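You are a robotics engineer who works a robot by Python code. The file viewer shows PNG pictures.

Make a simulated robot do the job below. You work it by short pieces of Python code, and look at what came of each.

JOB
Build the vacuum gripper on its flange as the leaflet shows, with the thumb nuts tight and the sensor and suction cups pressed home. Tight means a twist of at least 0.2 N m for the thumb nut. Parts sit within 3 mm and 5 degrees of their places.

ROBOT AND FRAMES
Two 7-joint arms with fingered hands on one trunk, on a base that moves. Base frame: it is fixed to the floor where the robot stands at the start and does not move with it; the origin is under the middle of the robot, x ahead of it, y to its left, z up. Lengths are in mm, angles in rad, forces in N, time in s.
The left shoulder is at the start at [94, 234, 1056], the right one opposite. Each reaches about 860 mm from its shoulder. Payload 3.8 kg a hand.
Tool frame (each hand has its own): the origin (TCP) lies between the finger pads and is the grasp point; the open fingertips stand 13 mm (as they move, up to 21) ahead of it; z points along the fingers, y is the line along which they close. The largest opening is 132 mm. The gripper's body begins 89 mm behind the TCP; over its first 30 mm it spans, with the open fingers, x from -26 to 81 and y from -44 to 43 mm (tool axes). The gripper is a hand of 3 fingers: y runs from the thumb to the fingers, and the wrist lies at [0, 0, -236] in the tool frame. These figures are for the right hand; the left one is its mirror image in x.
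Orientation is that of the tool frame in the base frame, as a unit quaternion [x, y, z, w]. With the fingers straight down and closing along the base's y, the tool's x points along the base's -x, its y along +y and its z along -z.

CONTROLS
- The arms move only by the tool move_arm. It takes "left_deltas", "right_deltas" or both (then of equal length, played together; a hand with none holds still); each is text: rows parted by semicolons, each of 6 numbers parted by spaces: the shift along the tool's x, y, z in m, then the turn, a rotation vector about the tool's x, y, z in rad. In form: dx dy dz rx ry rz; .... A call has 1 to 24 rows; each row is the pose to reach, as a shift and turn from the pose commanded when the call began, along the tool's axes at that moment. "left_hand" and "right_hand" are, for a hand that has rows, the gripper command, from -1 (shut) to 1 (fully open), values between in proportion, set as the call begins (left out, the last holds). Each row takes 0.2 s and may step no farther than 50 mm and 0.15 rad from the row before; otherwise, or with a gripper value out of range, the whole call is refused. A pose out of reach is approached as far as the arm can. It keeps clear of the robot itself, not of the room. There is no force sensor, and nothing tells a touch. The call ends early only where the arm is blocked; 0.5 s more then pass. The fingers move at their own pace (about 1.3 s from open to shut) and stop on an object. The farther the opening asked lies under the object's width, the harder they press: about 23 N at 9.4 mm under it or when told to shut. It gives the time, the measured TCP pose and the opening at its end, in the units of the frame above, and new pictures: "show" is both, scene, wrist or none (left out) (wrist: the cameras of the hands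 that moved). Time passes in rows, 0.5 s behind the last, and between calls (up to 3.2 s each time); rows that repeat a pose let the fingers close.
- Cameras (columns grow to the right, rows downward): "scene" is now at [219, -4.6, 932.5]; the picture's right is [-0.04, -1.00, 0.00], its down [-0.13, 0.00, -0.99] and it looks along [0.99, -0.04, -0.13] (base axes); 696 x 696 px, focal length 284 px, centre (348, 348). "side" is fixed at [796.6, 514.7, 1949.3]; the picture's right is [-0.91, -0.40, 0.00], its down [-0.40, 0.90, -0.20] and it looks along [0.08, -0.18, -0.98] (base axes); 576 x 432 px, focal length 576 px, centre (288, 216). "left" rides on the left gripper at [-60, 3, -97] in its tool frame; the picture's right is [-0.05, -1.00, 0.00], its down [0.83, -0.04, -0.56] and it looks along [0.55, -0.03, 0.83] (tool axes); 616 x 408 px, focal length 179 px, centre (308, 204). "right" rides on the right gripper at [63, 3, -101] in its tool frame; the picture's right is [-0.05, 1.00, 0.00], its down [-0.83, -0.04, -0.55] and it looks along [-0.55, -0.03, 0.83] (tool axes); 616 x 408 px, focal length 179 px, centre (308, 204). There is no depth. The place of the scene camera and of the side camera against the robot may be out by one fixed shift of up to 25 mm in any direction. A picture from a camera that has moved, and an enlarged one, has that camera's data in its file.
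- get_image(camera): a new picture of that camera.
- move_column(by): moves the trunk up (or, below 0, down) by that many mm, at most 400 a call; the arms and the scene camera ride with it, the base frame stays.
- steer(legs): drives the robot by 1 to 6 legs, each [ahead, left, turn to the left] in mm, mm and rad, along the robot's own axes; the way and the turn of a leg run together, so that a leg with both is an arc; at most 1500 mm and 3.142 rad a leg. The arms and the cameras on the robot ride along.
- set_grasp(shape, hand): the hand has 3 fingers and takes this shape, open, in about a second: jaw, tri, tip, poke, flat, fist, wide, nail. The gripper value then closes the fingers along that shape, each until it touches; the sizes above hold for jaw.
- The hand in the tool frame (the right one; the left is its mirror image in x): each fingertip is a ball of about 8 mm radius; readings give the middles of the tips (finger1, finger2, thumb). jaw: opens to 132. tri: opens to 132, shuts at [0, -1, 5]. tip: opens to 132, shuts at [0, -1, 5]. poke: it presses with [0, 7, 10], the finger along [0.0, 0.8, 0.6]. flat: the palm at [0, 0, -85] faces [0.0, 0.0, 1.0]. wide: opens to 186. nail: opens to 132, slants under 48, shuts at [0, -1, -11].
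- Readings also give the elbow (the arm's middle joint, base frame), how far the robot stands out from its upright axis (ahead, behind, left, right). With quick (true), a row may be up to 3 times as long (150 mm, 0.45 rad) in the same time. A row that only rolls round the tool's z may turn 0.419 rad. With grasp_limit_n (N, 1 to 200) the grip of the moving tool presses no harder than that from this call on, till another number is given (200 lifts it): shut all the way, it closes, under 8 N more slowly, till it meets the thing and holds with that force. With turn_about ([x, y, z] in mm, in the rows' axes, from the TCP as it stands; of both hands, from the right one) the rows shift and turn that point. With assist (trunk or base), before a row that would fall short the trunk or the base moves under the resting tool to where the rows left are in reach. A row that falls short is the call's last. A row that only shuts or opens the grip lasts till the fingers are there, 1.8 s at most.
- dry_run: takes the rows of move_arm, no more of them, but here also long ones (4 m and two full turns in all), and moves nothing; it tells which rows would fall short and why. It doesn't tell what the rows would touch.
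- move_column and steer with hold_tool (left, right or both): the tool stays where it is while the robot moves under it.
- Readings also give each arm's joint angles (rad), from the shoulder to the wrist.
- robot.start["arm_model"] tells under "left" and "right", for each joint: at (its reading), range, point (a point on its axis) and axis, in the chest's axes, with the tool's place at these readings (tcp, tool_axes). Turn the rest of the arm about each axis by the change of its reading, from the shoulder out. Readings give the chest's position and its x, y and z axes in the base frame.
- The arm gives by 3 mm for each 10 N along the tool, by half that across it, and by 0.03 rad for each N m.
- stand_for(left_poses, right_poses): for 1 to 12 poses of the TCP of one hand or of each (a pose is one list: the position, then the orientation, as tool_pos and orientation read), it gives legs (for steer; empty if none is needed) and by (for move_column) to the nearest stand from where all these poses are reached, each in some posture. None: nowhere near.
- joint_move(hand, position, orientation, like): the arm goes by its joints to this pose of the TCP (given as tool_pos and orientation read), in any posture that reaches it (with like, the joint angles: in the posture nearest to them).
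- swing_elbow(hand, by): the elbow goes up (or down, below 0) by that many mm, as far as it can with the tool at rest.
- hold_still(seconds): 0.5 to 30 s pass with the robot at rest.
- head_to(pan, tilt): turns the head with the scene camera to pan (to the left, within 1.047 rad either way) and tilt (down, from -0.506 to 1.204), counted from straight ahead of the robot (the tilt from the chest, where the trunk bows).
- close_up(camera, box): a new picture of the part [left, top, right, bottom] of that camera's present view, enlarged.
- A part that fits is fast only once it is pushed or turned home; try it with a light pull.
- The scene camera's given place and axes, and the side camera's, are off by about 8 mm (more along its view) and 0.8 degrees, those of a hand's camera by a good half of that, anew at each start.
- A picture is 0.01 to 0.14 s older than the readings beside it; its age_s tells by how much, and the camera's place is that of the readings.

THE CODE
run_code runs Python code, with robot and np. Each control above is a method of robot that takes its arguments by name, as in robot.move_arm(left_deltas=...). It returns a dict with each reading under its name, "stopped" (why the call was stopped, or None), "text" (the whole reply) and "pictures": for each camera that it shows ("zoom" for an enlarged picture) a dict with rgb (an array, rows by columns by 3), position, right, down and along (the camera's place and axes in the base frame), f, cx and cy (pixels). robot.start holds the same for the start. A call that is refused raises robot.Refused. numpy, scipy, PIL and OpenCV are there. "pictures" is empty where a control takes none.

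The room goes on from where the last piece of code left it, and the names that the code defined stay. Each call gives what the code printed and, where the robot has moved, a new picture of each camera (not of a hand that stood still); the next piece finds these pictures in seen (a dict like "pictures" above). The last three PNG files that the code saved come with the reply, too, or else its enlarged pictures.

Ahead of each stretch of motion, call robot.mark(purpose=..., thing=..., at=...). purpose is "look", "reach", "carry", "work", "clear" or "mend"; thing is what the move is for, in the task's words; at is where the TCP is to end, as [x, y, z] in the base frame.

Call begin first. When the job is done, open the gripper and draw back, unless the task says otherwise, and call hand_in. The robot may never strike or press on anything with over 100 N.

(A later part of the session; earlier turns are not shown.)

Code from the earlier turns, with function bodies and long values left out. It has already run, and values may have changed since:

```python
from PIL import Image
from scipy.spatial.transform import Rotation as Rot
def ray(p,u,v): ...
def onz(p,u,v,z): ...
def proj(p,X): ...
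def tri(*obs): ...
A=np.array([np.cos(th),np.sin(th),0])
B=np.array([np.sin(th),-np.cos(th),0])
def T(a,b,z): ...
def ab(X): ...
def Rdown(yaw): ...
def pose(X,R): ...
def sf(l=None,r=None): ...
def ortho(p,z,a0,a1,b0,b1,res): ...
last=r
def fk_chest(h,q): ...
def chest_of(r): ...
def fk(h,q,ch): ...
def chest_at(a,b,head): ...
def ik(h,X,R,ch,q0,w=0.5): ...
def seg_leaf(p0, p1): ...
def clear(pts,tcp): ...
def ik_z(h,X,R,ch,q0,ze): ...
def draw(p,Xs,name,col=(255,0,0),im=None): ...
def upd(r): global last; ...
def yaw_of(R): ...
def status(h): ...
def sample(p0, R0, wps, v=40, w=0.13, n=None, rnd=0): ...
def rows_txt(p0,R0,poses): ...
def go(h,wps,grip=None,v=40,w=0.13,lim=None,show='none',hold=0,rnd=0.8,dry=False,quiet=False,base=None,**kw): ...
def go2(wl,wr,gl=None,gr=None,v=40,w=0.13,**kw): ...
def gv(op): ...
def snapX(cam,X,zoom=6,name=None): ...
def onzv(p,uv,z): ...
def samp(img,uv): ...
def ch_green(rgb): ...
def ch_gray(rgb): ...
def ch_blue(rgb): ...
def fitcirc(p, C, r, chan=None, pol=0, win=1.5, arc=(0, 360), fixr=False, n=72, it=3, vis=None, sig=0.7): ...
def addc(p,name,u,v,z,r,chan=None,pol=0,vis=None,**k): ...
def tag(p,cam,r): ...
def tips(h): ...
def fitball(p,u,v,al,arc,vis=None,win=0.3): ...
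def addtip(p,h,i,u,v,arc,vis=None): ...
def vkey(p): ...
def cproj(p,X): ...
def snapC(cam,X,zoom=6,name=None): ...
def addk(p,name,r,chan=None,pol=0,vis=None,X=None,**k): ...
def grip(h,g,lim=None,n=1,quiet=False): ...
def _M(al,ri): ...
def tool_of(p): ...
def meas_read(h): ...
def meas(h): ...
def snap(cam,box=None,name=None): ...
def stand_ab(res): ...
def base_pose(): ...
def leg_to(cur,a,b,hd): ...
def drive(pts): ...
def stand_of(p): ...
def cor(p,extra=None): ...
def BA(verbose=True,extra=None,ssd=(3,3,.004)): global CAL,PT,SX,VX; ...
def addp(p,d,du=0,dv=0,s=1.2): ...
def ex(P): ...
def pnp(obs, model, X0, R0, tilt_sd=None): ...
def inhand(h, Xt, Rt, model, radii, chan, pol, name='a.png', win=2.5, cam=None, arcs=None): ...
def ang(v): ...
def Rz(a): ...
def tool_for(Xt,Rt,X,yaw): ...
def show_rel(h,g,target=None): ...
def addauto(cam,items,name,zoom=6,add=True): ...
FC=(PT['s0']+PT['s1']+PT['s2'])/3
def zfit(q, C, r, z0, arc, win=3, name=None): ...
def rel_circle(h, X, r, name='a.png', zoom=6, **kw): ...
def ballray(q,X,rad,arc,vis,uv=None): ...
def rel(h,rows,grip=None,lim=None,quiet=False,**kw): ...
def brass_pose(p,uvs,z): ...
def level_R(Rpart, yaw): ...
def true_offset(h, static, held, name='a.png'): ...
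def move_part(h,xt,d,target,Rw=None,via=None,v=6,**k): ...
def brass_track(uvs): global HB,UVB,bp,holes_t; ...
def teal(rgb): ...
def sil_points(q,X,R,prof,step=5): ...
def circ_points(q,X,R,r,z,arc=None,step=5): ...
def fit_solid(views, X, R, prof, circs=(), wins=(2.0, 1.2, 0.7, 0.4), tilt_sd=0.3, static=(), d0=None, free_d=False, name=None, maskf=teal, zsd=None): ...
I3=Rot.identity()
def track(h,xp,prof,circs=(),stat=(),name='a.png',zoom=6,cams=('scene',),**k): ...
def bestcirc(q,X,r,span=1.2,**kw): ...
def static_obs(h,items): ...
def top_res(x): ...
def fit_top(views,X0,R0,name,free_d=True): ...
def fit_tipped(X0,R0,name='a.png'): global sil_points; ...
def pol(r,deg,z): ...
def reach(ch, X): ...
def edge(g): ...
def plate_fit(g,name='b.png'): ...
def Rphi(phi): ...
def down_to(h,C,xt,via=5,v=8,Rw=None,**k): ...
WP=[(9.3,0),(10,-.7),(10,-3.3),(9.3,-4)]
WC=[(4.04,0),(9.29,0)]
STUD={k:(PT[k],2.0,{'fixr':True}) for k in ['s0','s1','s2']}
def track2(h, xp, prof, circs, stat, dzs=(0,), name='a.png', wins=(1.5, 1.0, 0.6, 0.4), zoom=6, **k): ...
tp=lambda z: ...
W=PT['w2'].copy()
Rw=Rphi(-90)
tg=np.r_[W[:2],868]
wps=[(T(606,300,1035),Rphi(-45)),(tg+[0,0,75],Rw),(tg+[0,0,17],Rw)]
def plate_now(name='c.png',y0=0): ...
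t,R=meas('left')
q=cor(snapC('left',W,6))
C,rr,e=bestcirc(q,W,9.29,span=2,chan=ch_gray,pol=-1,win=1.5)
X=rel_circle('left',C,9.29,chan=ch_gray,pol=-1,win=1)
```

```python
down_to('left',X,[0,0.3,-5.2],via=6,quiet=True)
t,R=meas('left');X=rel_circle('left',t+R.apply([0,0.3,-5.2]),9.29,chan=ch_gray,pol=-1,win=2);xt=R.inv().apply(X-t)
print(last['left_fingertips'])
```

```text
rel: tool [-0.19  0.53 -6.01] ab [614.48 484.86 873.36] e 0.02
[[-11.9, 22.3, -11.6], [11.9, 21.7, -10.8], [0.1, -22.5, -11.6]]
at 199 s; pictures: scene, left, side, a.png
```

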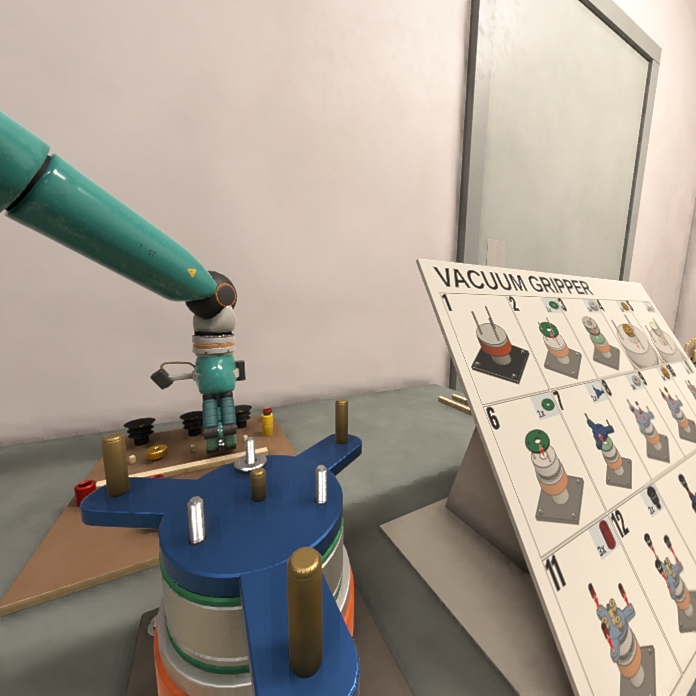

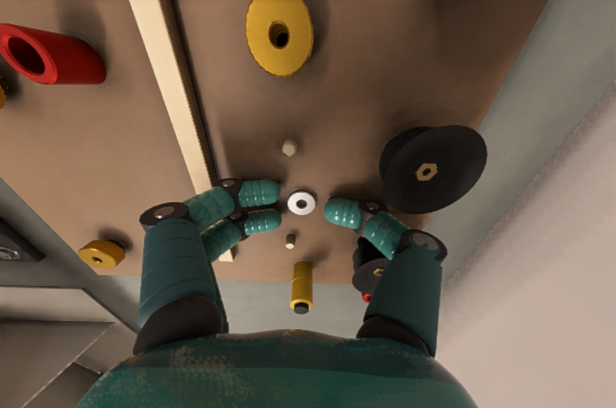

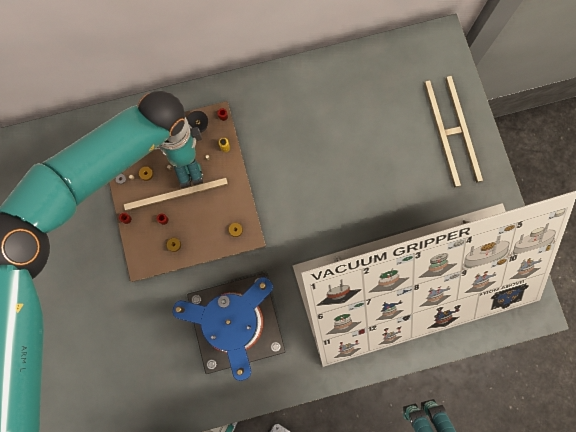

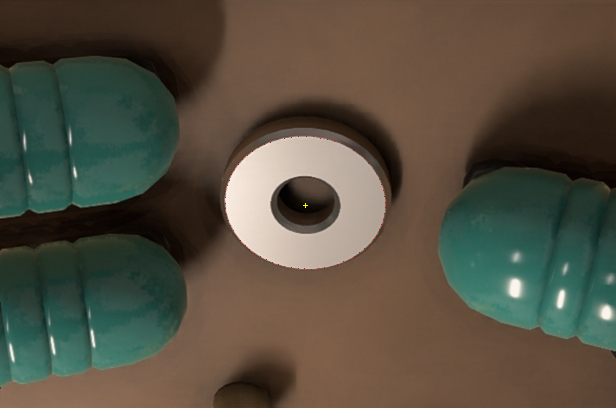

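```python
rel('left',[[0,0,-0.2]]*5,grip=-1,lim=5)
robot.mark(purpose='carry',thing='washer',at=[float(x) for x in np.r_[PT['s1'][:2],993]])
rel('left',[[0,0,-z] for z in (0,4,12,20,28,40)])
t,R=meas('left')
xg=(np.array([-0.3,-1.2,-5.4]),Rot.from_rotvec([np.radians(-5),0,0])*R.inv())
X,Rp,d,xw=track2('left',xg,WP,WC,[],dzs=(-1.5,0,1.5),tilt_sd=3)
print('normal in tool',xw[1].apply([0,0,1]))
```

```text
left pos [1112.99  306.38  867.6 ] ab [614.42 486.96 867.6 ] yaw 38.47 tilt [-0.31 -0.22] open 9.7 elbow [ 822.  302. 1226.] q [ 1.69  0.96 -2.04  0.99 -0.98  1.09  0.94] t 200.8 stopped None
  tips [[-12.2, 13.9, -9.4], [11.7, 11.9, -10.1], [-0.4, -16.0, -12.4]]
left pos [1111.54  307.32  906.91] ab [613.86 485.33 906.91] yaw 38.41 tilt [-0.37 -0.17] open 9.6 elbow [ 830.  304. 1255.] q [ 1.76  0.99 -2.06  1.02 -0.96  1.13  0.94] t 202.6 stopped None
  tips [[-12.2, 13.9, -9.4], [11.7, 11.9, -10.1], [-0.3, -14.2, -12.3]]
   -1.5 solid ab [615.22 474.72 919.18] tilt [0.51 1.08] d [-5.93  8.98  8.05] n [171, 22] med 0.022 in 0.82
   0 solid ab [615.84 485.25 913.89] tilt [0.4  0.54] d [1.03 1.05 2.58] n [171, 29] med 0.028 in 0.84
   1.5 solid ab [613.39 507.44 902.37] tilt [0.95 0.07] d [ 13.03 -17.76  -8.71] n [172, 35] med 0.036 in 0.81
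best 0 in tool [-0.5 -0.1 -4.4]
normal in tool [-0.  0. -1.]
at 203 s; pictures: scene, left, side, a.png
```

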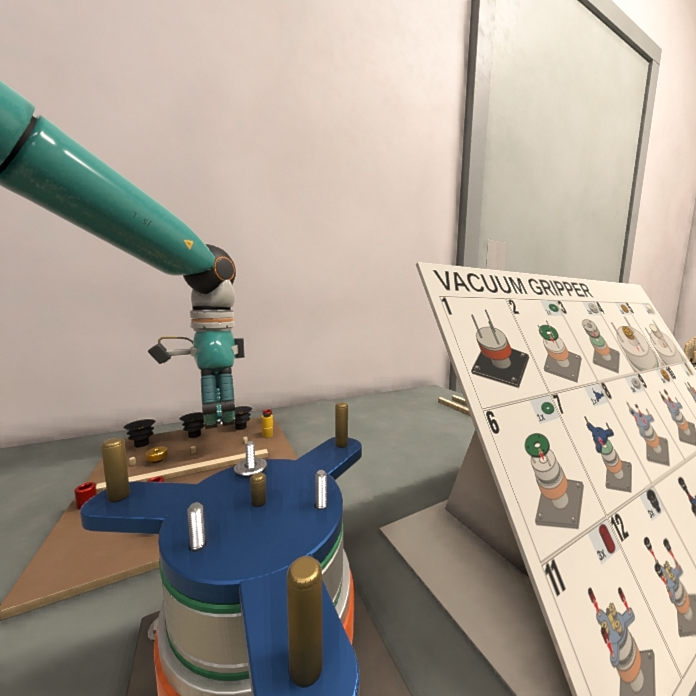

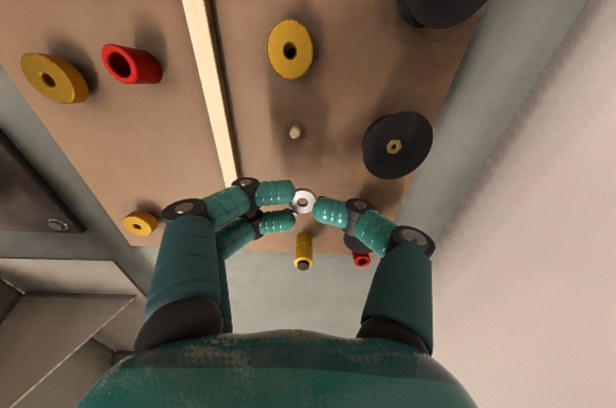

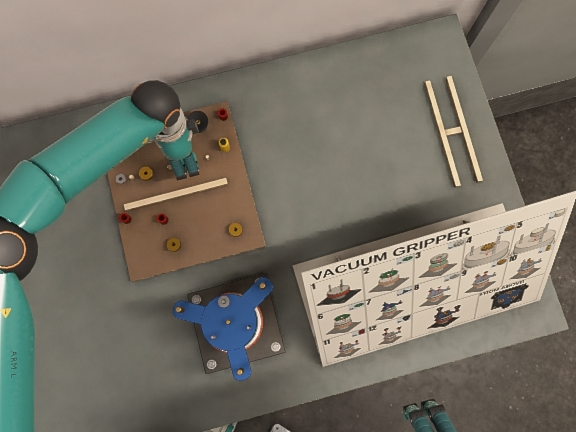

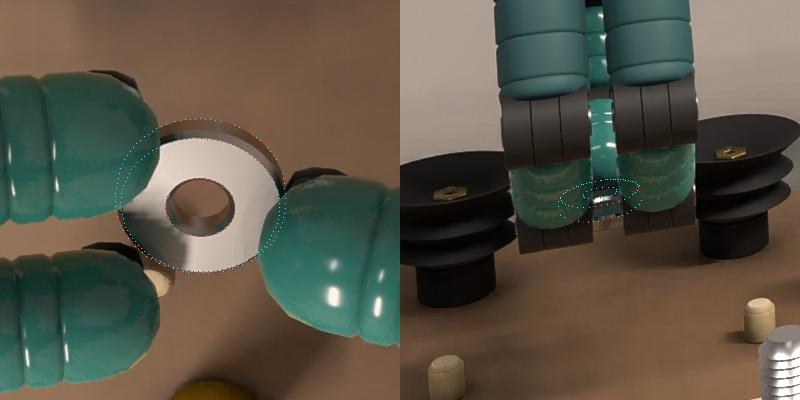

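```python
def track1(h,xp,prof,circs,stat,name='a.png',zoom=6,wins=(1.5,1.0,0.6,0.4),dzs=(0,),**k):
    # hand camera only: pose in the tool, and the true offset d from static points
    t,R=meas(h);X0=t+R.apply(xp[0]);Xm=X0+(R*xp[1]).apply([0,0,np.mean([z for r,z in prof])]);vw=[cor(snapC(h,Xm,zoom))]
    st=static_obs(h,stat);d=np.zeros(3)
    if st:
        Ms=[];bs=[]
        for q,Xs,uv in st:
            o,dr=ray(q,*uv);M=np.eye(3)-np.outer(dr,dr);Ms.append(M);bs.append(M@(Xs-o))
        d=np.linalg.lstsq(np.vstack(Ms+[np.eye(3)*0.05]),np.concatenate(bs+[np.zeros(3)]),rcond=None)[0]
        print('  d',d,'res',[round(float(np.linalg.norm(M@d-b)),2) for M,b in zip(Ms,bs)])
    X,Rw,_=fit_solid(vw,X0,R*xp[1],prof,circs,name=name,wins=wins,**k)
    xp=(R.inv().apply(X-t),R.inv()*Rw);print('  in tool',xp[0],'n',np.degrees(xp[1].apply([0,0,1])[:2]));return X+d,Rw,d,xp
S=PT['s1'];Rw=Rphi(-60);tg=S+[0,0,9]-Rw.apply(xw[0])
go('left',[(T(606,420,990),Rphi(-82)),(T(580,215,1045),Rw),(tg+[0,0,22],Rw),(tg,Rw)],v=38,rnd=0.8)
X,Rp,d,xw=track1('left',xw,WP,WC,[STUD['s0'],STUD['s2']],tilt_sd=3)
print(ab(X)-ab(S));snapC('scene',S,5,'b.png')
```

```text
left pos [ 863.86  548.97 1010.06] ab [ 570.46  142.03 1010.06] yaw 8.90 tilt [0.31 0.1 ] open 9.6 elbow [ 812.  244. 1389.] q [ 2.26  0.94 -1.98  2.09 -1.12  1.03  1.55] t 205.5 stopped None
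  err [-1.24 -0.83  2.22] [ 0.1  -0.32  0.4 ]
  static [ 0.35 -0.39] 0.02
  static [ 0.62 -0.98] 0.03
  d [ 0.32 -0.69 -1.19] res [0.09, 0.09]
solid ab [ 570.23  142.49 1014.25] tilt [-1.25 -2.64] d [0. 0. 0.] n [161] med 0.031 in 0.87
  in tool [-0.05 -0.51 -4.2 ] n [ 1.32 -2.37]
[-2.28  0.74  9.82]
at 205 s; pictures: scene, left, side, a.png, b.png
```

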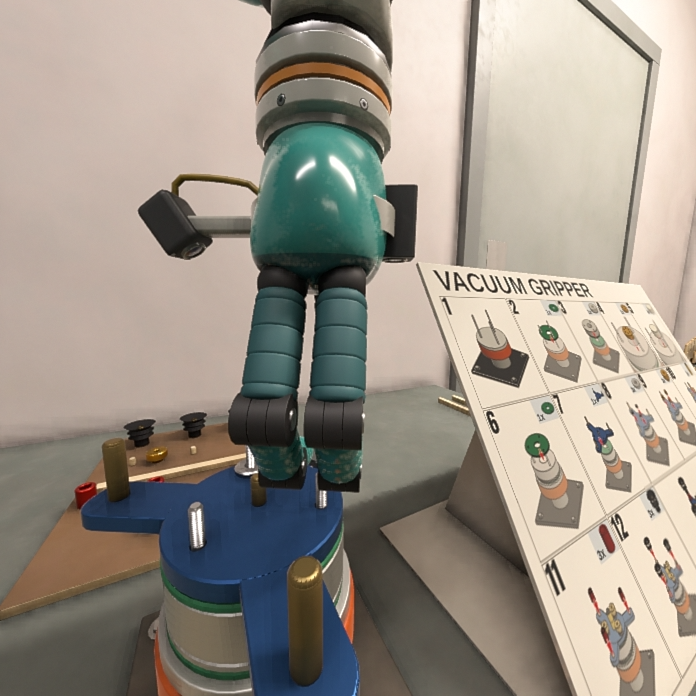

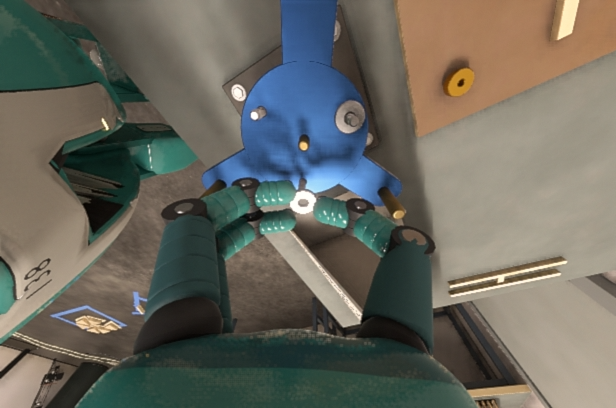

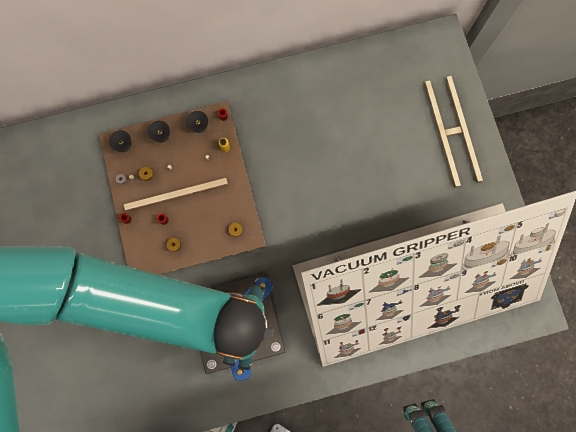

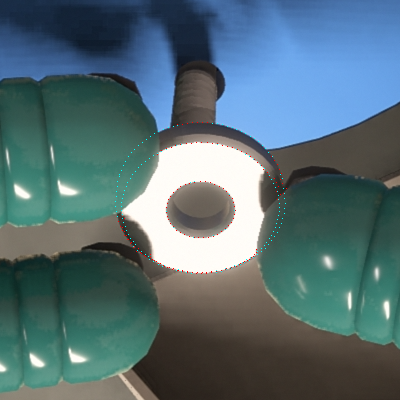

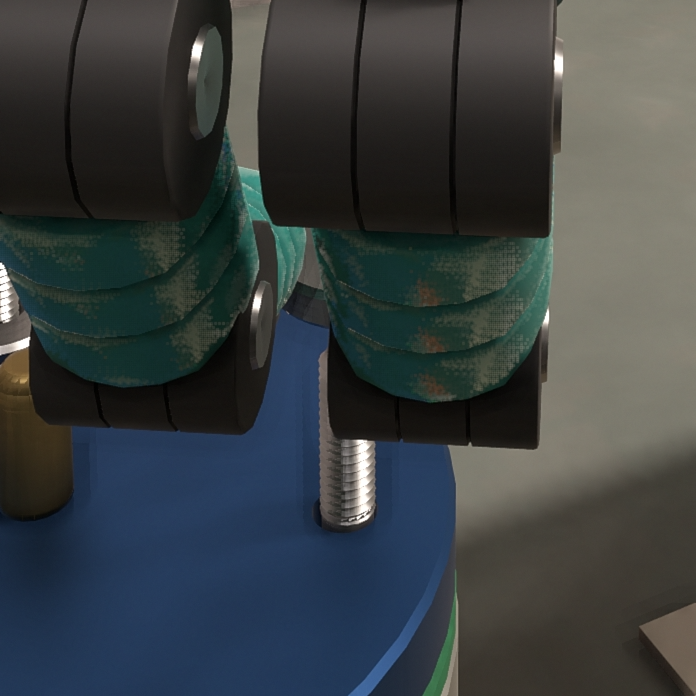

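```python
xm=xw[0]+xw[1].apply([0,0,-2.5])
move_part('left',xm,d,S+[0,0,2.7],v=3,quiet=True)
X,Rp,d,xw=track1('left',xw,WP,WC,[STUD['s0'],STUD['s2']],tilt_sd=3)
print(ab(X)-ab(S))
```

```text
static [-0.49 -0.07] 0.03
  static [-0.33  0.11] 0.01
  d [-0.36  0.03  0.28] res [0.09, 0.09]
solid ab [ 573.99  142.52 1008.24] tilt [-1.43 -2.5 ] d [0. 0. 0.] n [162] med 0.030 in 0.89
  in tool [-0.16 -0.52 -4.34] n [ 1.43 -2.14]
[ 1.4  -0.21  5.3 ]
at 206 s; pictures: scene, left, side, a.png
```

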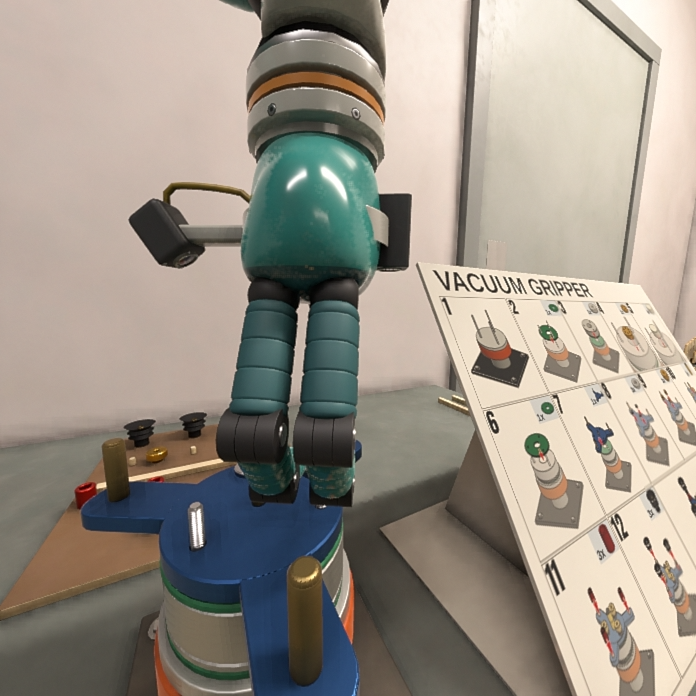

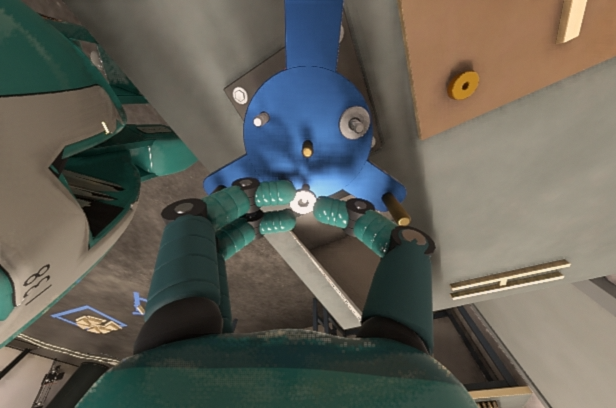

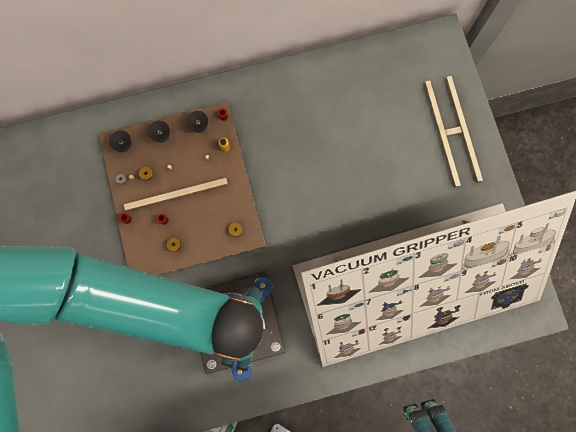

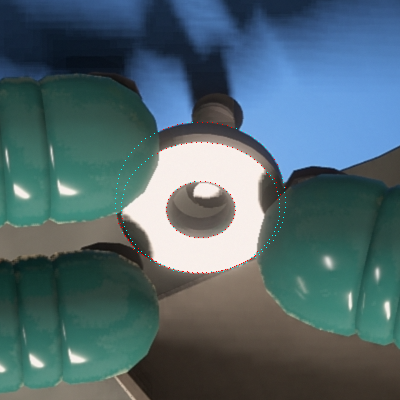

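```python
xm=xw[0]+xw[1].apply([0,0,-2.5])
move_part('left',xm,d,S+[0,0,-1.5],via=4,v=2,quiet=True)
X,Rp,d,xw=track1('left',xw,WP,WC,[STUD['s0'],STUD['s2']],tilt_sd=3)
print(ab(X)-ab(S))
```

```text
static [-0.41  1.01] 0.02
  static [-0.36  0.84] 0.01
  d [-0.44  0.92 -0.31] res [0.01, 0.01]
solid ab [ 572.67  144.21 1005.69] tilt [ 3.76 -3.2 ] d [0. 0. 0.] n [172] med 0.034 in 0.89
  in tool [-0.24 -0.58 -4.57] n [-3.5  -3.77]
[0.58 0.74 2.14]
at 208 s; pictures: scene, left, side, a.png
```

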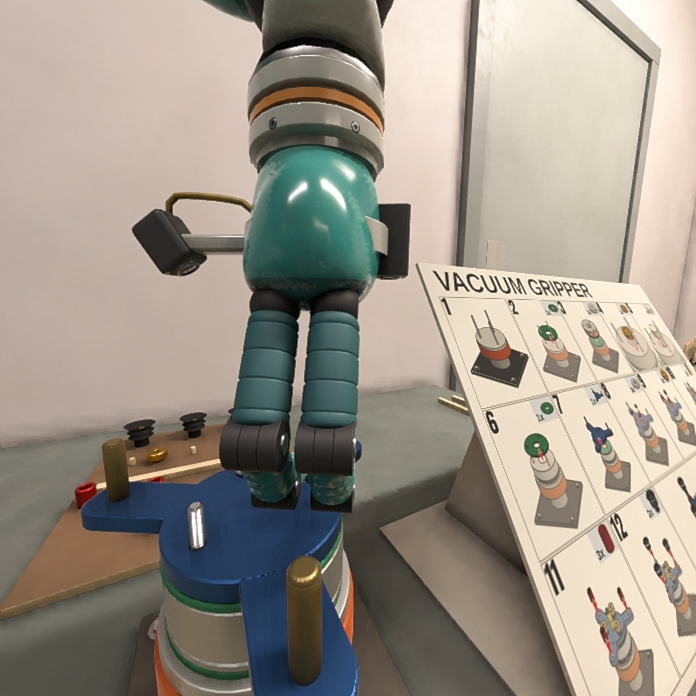

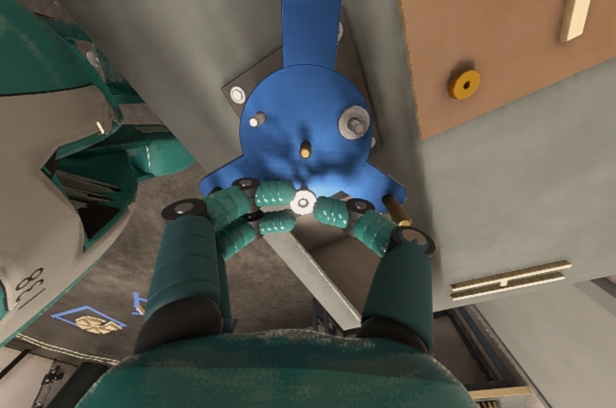

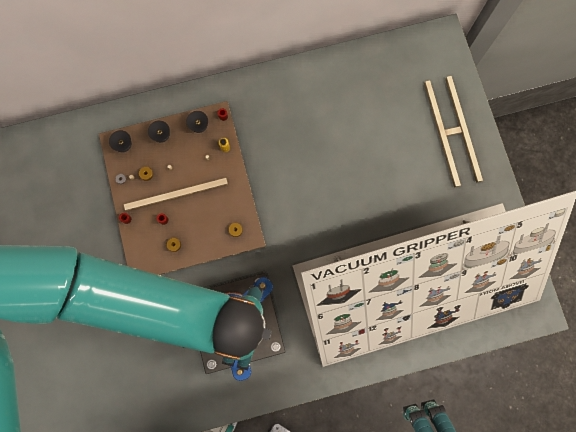

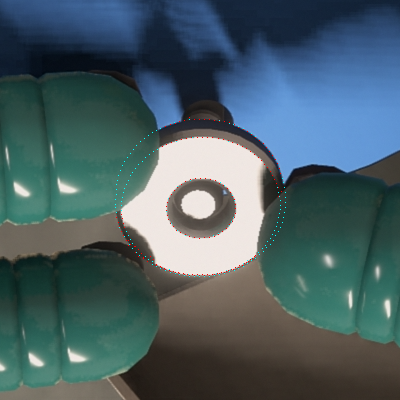

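```python
xm=xw[0]+xw[1].apply([0,0,-2.0])
move_part('left',xm,d,S+[0,0,-11],via=10,v=3,quiet=True)
X,Rp,d,xw=track1('left',xw,WP,[(9.29,0)],[STUD['s0'],STUD['s2']],tilt_sd=3)
print(ab(X)-ab(S));snapC('scene',S,5,'b.png')
```

```text
static [ 0.61 -0.42] 0.02
  static [ 0.7  -0.31] 0.01
  d [ 0.68 -0.36  0.16] res [0.05, 0.05]
solid ab [567.68 140.   984.82] tilt [20.39 -2.26] d [0. 0. 0.] n [115] med 0.091 in 0.63
  in tool [ 4.59 -1.33  3.82] n [-20.1   -5.32]
[ -4.34  -1.77 -18.25]
at 209 s; pictures: scene, left, side, a.png, b.png
```

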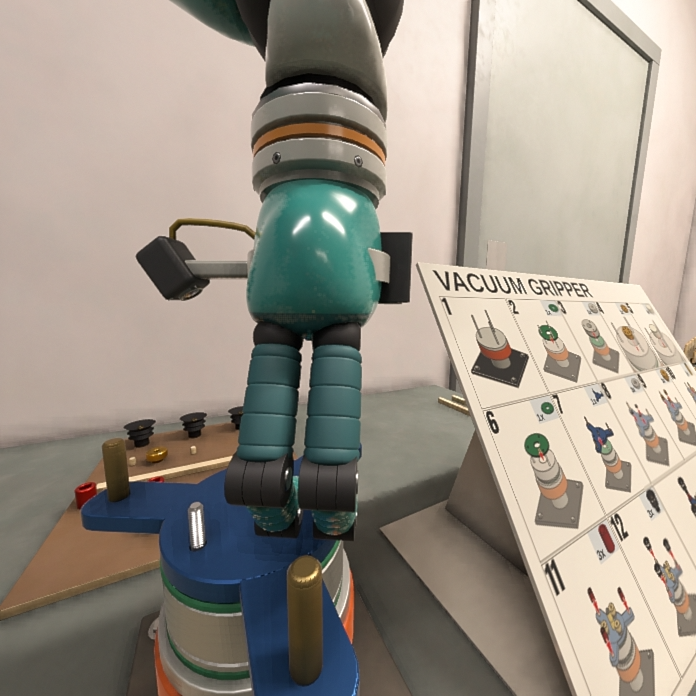

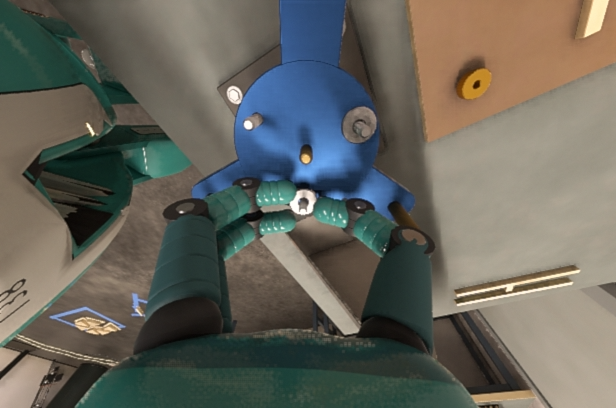

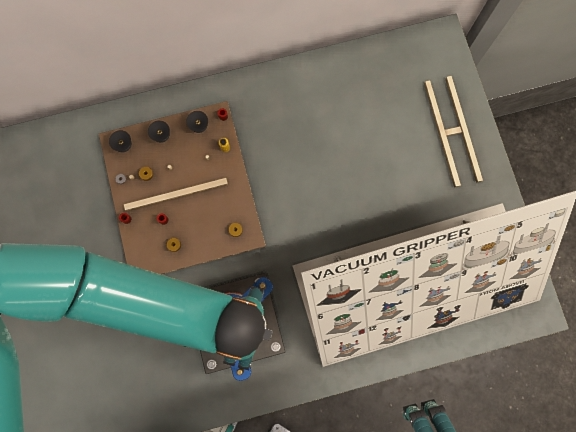

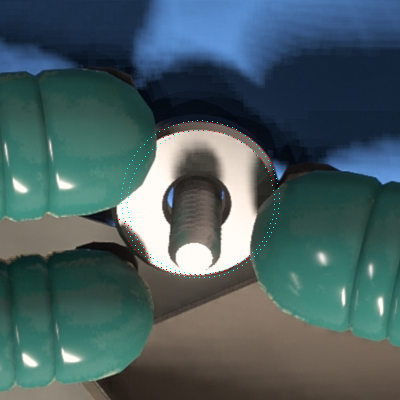

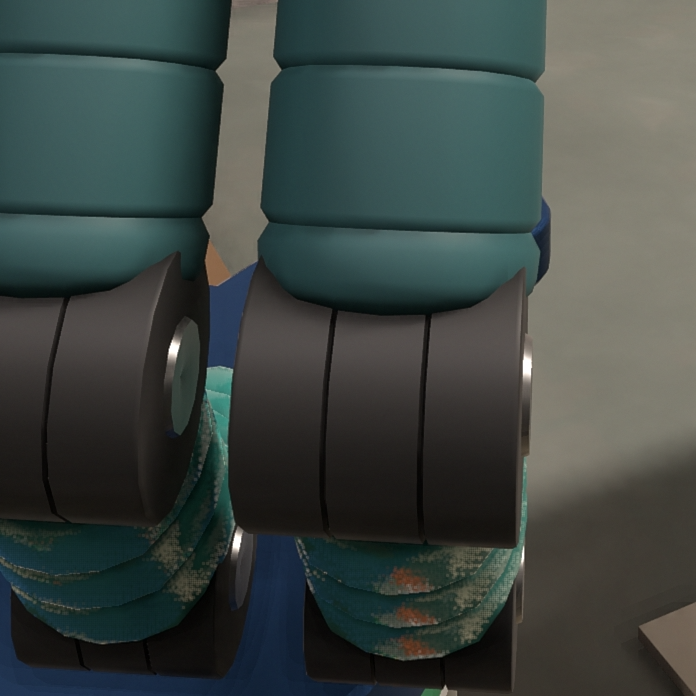

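```python
t,R=meas('left')
robot.mark(purpose='clear',thing='washer',at=[float(x) for x in t+[0,0,50]])
rel('left',[[0,0,-z] for z in (0,0,0,8,28,50)],grip=gv(19),quiet=True)
snapC('scene',T(*ab(FC)[:2],990),3,'c.png')
W=PT['w1'].copy();Rw=Rphi(60);tg=np.r_[W[:2],868]
robot.mark(purpose='reach',thing='washer',at=[float(x) for x in tg])
go('left',[(T(640,270,1045),Rphi(-10)),(tg+[0,0,85],Rw),(tg+[0,0,19],Rw)],v=45,w=0.145,grip=gv(28),lim=5,rnd=0.7)
t,R=meas('left')
q=cor(snapC('left',W,6))
C,rr,e=bestcirc(q,W,9.29,span=2,chan=ch_gray,pol=-1,win=1.5);print(ab(C),rr,e,R.inv().apply(C-t))
X=rel_circle('left',C,9.3,chan=ch_gray,pol=-1,win=1)
snapC('side',t,5,'b.png')
```

```text
left pos [1214.12  393.38  886.3 ] ab [747.72 481.83 886.3 ] yaw -111.67 tilt [-0.31  0.11] open 26.1 elbow [ 953.  302. 1253.] q [ 1.62  1.37 -1.91  1.38 -1.2   1.09 -1.66] t 215.1 stopped None
  err [-0.97 -2.74 -0.7 ] [ 0.11  0.31 -0.17]
[749.31 480.28 873.  ] 9.282523841629937 0.014513086142017073 [ 2.15 -0.48 13.3 ]
rel: tool [ 2.28 -0.47 13.53] ab [749.42 480.22 872.77] e 0.01
at 215 s; pictures: scene, left, side, c.png, a.png, b.png
```

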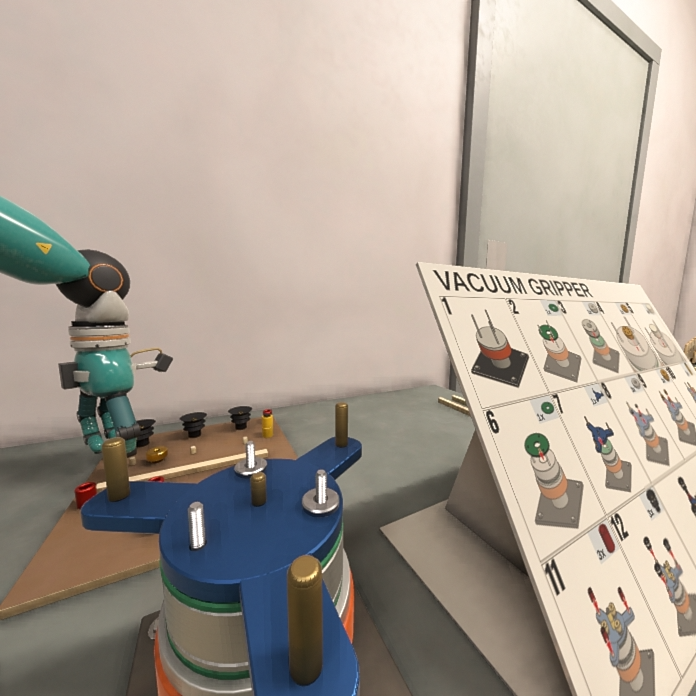

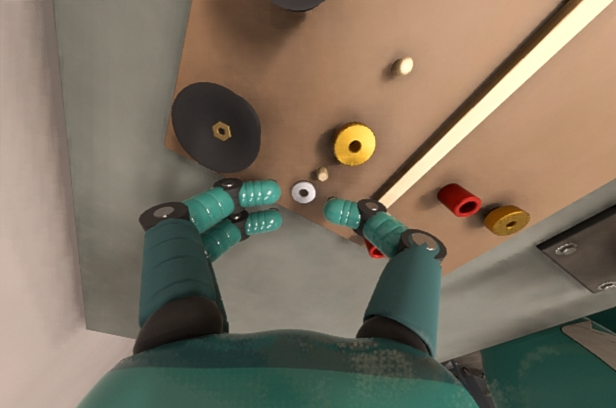

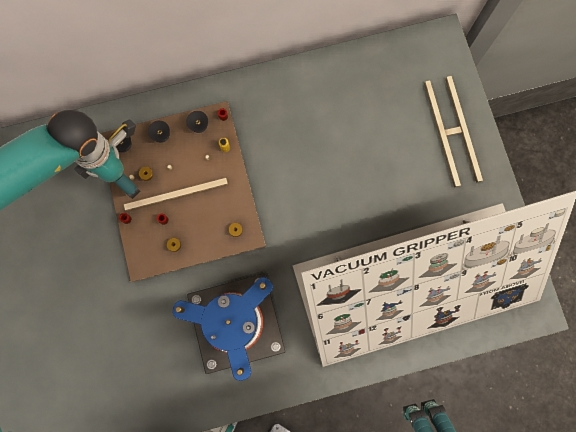

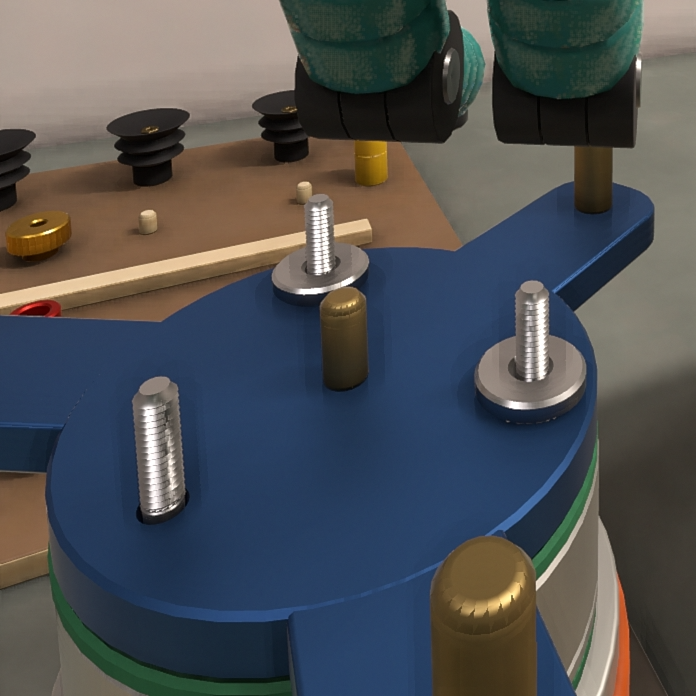

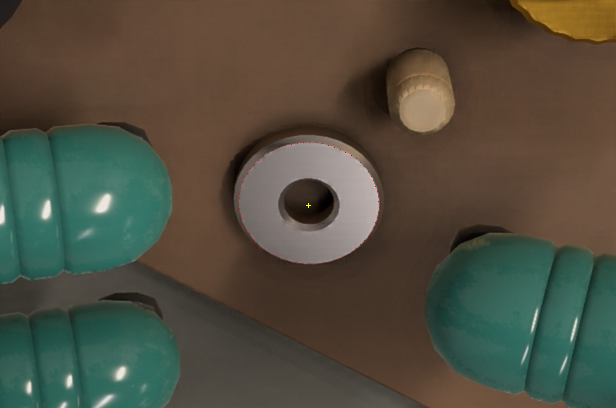

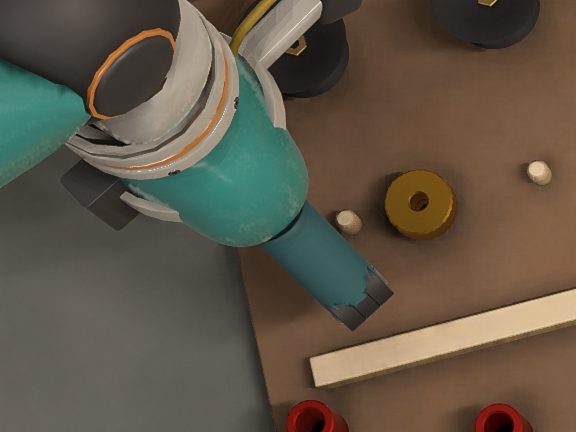

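```python
down_to('left',X,[0,0.3,-5.0],via=9,quiet=True)
t,R=meas('left');X=rel_circle('left',t+R.apply([0,0.3,-5.2]),9.3,chan=ch_gray,pol=-1,win=2);xt=R.inv().apply(X-t)
print(last['left_fingertips'])
```

```text
rel: tool [-0.67 -0.48 -5.53] ab [750.36 481.37 872.57] e 0.02
[[-11.3, 21.7, -10.7], [12.3, 21.6, -11.2], [0.3, -23.6, -11.3]]
at 216 s; pictures: scene, left, side, a.png
```

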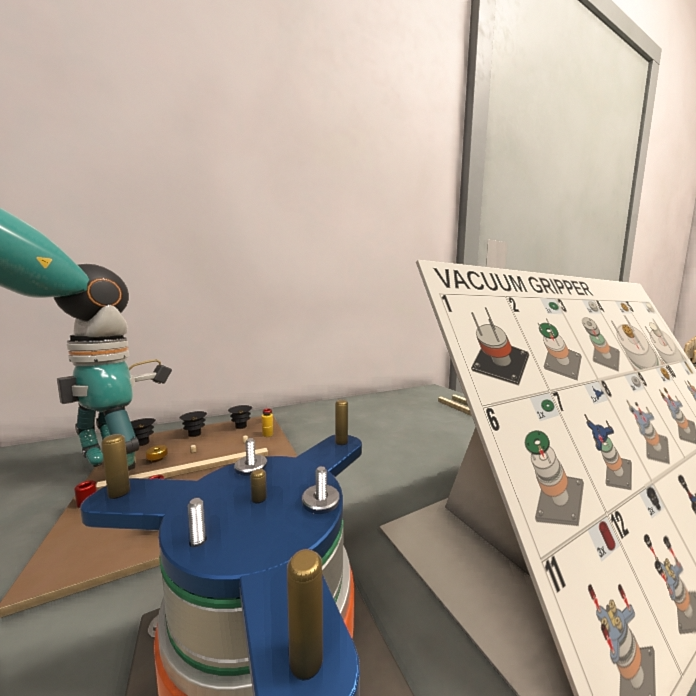

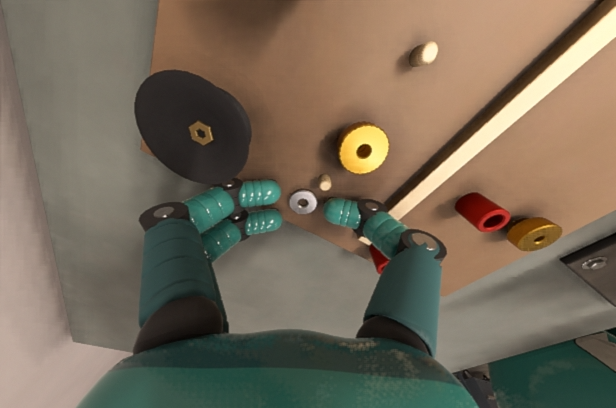

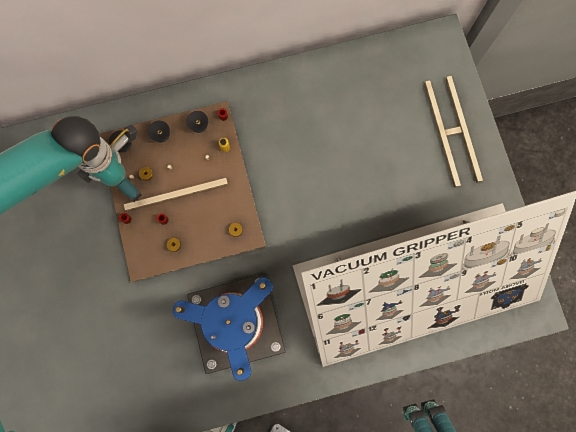

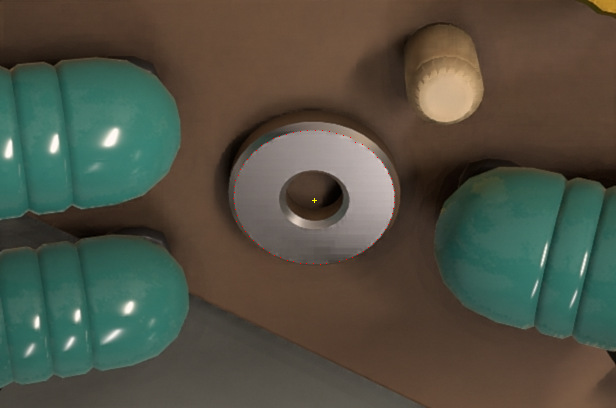

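```python
rel('left',[[-0.3,0,0]]*5,grip=-1,lim=5)
robot.mark(purpose='carry',thing='washer',at=[float(x) for x in np.r_[PT['s2'][:2],989]])
rel('left',[[0,0,-z] for z in (0,4,12,20,28,40)])
t,R=meas('left')
X,Rp,d,xw=track1('left',(np.array([-0.3,-0.7,-4.6]),R.inv()),WP,WC,[],tilt_sd=3)
```

```text
left pos [1214.01  396.13  868.07] ab [749.35 479.62 868.07] yaw -111.77 tilt [-0.32 -0.02] open 10.0 elbow [ 947.  308. 1247.] q [ 1.63  1.36 -1.96  1.38 -1.19  1.03 -1.66] t 218.2 stopped None
  tips [[-12.0, 13.0, -11.2], [11.3, 11.5, -10.4], [-0.4, -15.9, -11.4]]
left pos [1213.91  396.47  907.96] ab [749.48 479.28 907.96] yaw -111.76 tilt [-0.37 -0.12] open 10.0 elbow [ 961.  302. 1265.] q [ 1.7   1.41 -1.93  1.42 -1.2   1.12 -1.65] t 219.8 stopped None
  tips [[-12.0, 13.0, -11.2], [11.3, 11.5, -10.4], [-0.4, -15.9, -11.4]]
solid ab [749.02 479.7  912.5 ] tilt [ 0.8  -0.06] d [0. 0. 0.] n [157] med 0.022 in 0.96
  in tool [-0.63  0.11 -4.54] n [-0.01  0.46]
at 220 s; pictures: scene, left, side, a.png
```

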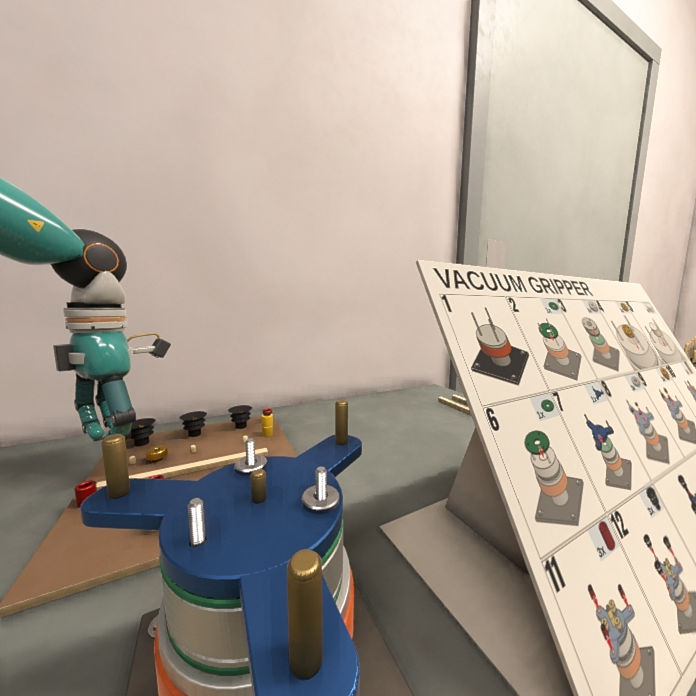

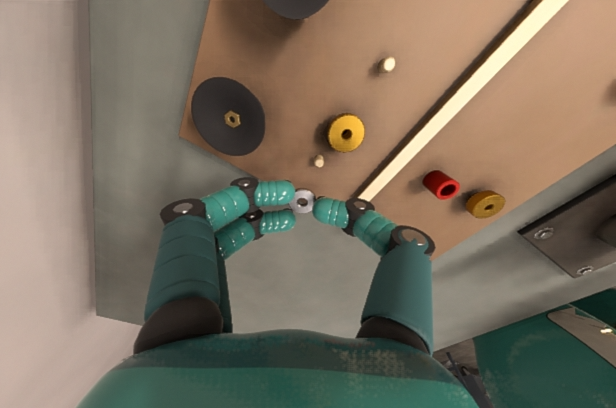

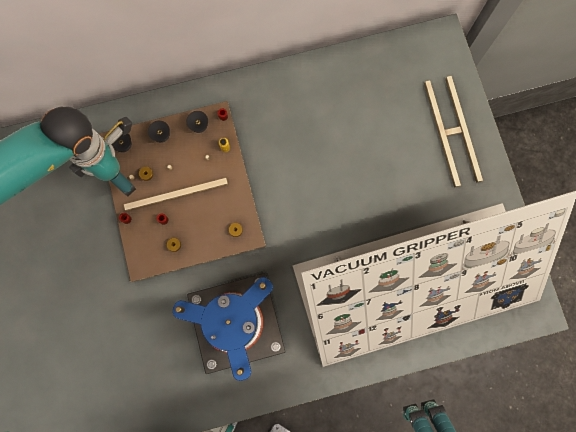

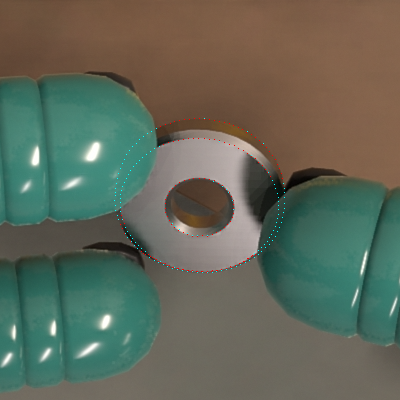

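```python
def play(h,poses,grip=None,lim=None,quiet=False,**kw):
    p0,R0=meas(h)
    while poses:
        part,poses=poses[:24],poses[24:]
        k={h+'_deltas':rows_txt(p0,R0,part)};k.update(kw)
        if grip is not None:k[h+'_hand']=float(grip)
        if lim is not None:k['grasp_limit_n']=lim
        r=upd(robot.move_arm(**k));p0,R0=part[-1]
        if r['stopped']: print('STOPPED',r['stopped']);break
    if not quiet:
        status(h);print('  err',meas(h)[0]-p0,np.degrees((meas(h)[1]*R0.inv()).as_rotvec()))
    return r
def glide(h,wps,tail=(5,2,0),v=40,w=0.13,rnd=0.8,**k):
    # ends with slow rows straight down on to the last waypoint
    p0,R0=meas(h);pe,Re=wps[-1];top=tail[0]+7
    poses=sample(p0,R0,list(wps[:-1])+[(pe+[0,0,top],Re)],v,w,rnd=rnd)+[(pe+[0,0,z],Re) for z in tail]
    return play(h,poses,**k)
S=PT['s2'];Rw=Rphi(60);tg=S+[0,0,7.5]-Rw.apply(xw[0])
glide('left',[(T(725,400,990),Rw),(T(650,205,1048),Rw),(tg+[0,0,28],Rw),(tg,Rw)],v=38)
X,Rp,d,xw=track1('left',xw,WP,WC,[STUD['s0'],STUD['s1']],tilt_sd=3)
print(ab(X)-ab(S));snapC('scene',S,4,'b.png')
```

```text
left pos [ 910.08  586.2  1005.99] ab [ 629.81  141.66 1005.99] yaw -111.70 tilt [0.24 0.01] open 9.3 elbow [ 871.  278. 1354.] q [ 2.13  1.16 -1.81  2.31 -1.27  1.16 -0.44] t 223.0 stopped None
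  err [-1.64 -0.98 -0.23] [ 0.01 -0.24 -0.2 ]
  static [1.54 1.17] 0.03
  static [1.47 1.21] 0.02
  d [1.49 1.16 0.16] res [0.0, 0.01]
solid ab [ 628.81  141.19 1010.04] tilt [-5.65  2.91] d [0. 0. 0.] n [167] med 0.023 in 0.94
  in tool [-0.63 -0.9  -4.06] n [ 0.7  -6.11]
[-0.52 -1.12  6.95]
at 223 s; pictures: scene, left, side, a.png, b.png
```

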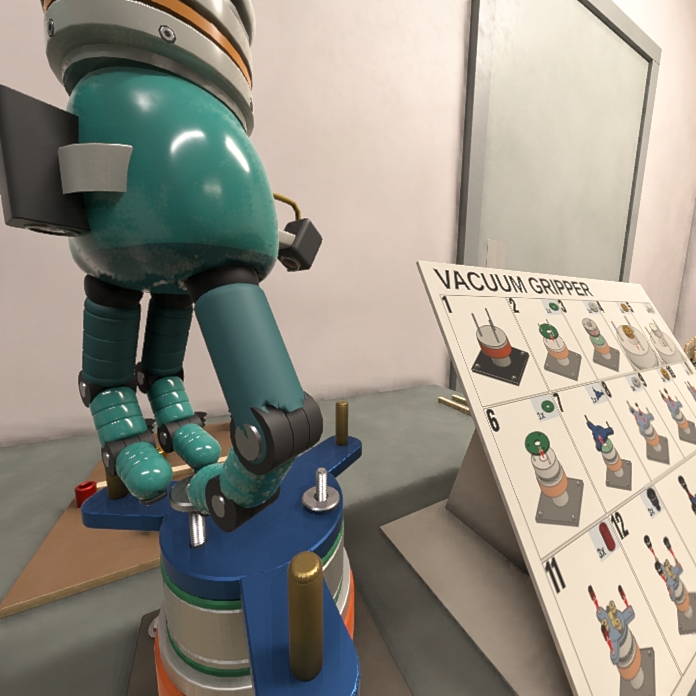

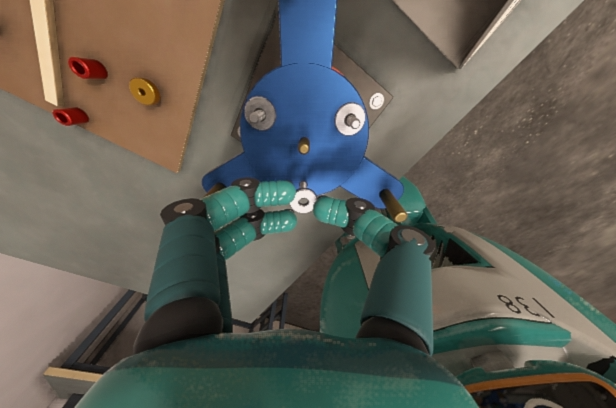

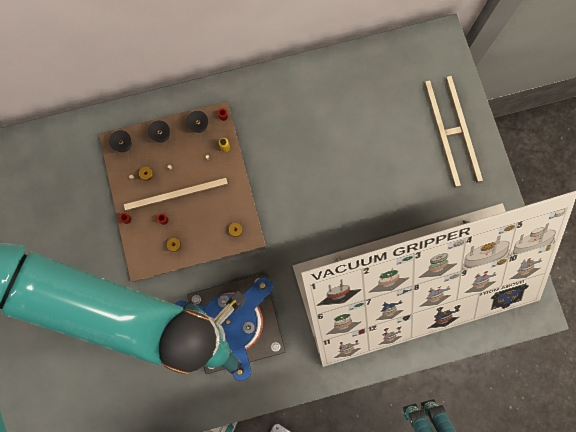

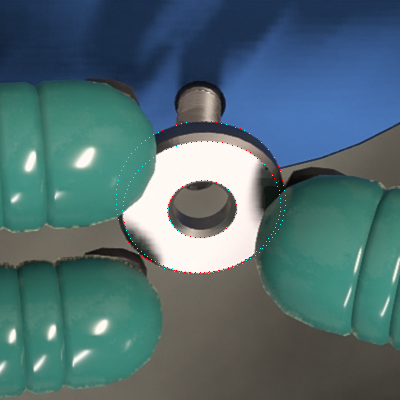

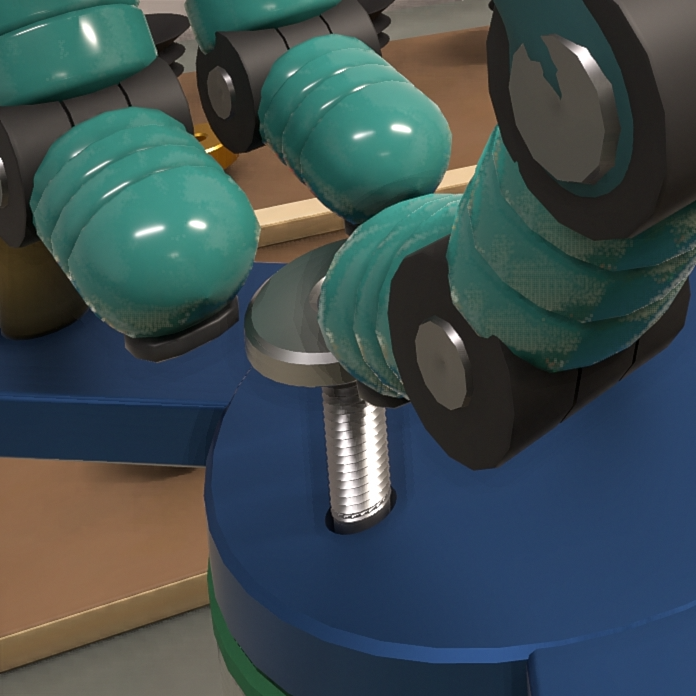

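```python
xm=xw[0]+xw[1].apply([0,0,-2.5])
move_part('left',xm,d,S+[0,0,-1.0],via=3.7,v=2,quiet=True)
X,Rp,d,xw=track1('left',xw,WP,WC,[STUD['s0'],STUD['s1']],tilt_sd=3)
print(ab(X)-ab(S));snapC('scene',S,4,'b.png')
```

```text
static [ 0.12 -0.04] 0.05
  static [0.04 0.04] 0.01
  d [ 0.07 -0.02  0.18] res [0.02, 0.02]
solid ab [ 631.35  142.79 1005.13] tilt [-2.02  1.15] d [0. 0. 0.] n [170] med 0.023 in 0.92
  in tool [-0.59 -0.35 -4.41] n [ 0.35 -2.1 ]
[0.18 0.52 2.05]
at 224 s; pictures: scene, left, side, a.png, b.png
```

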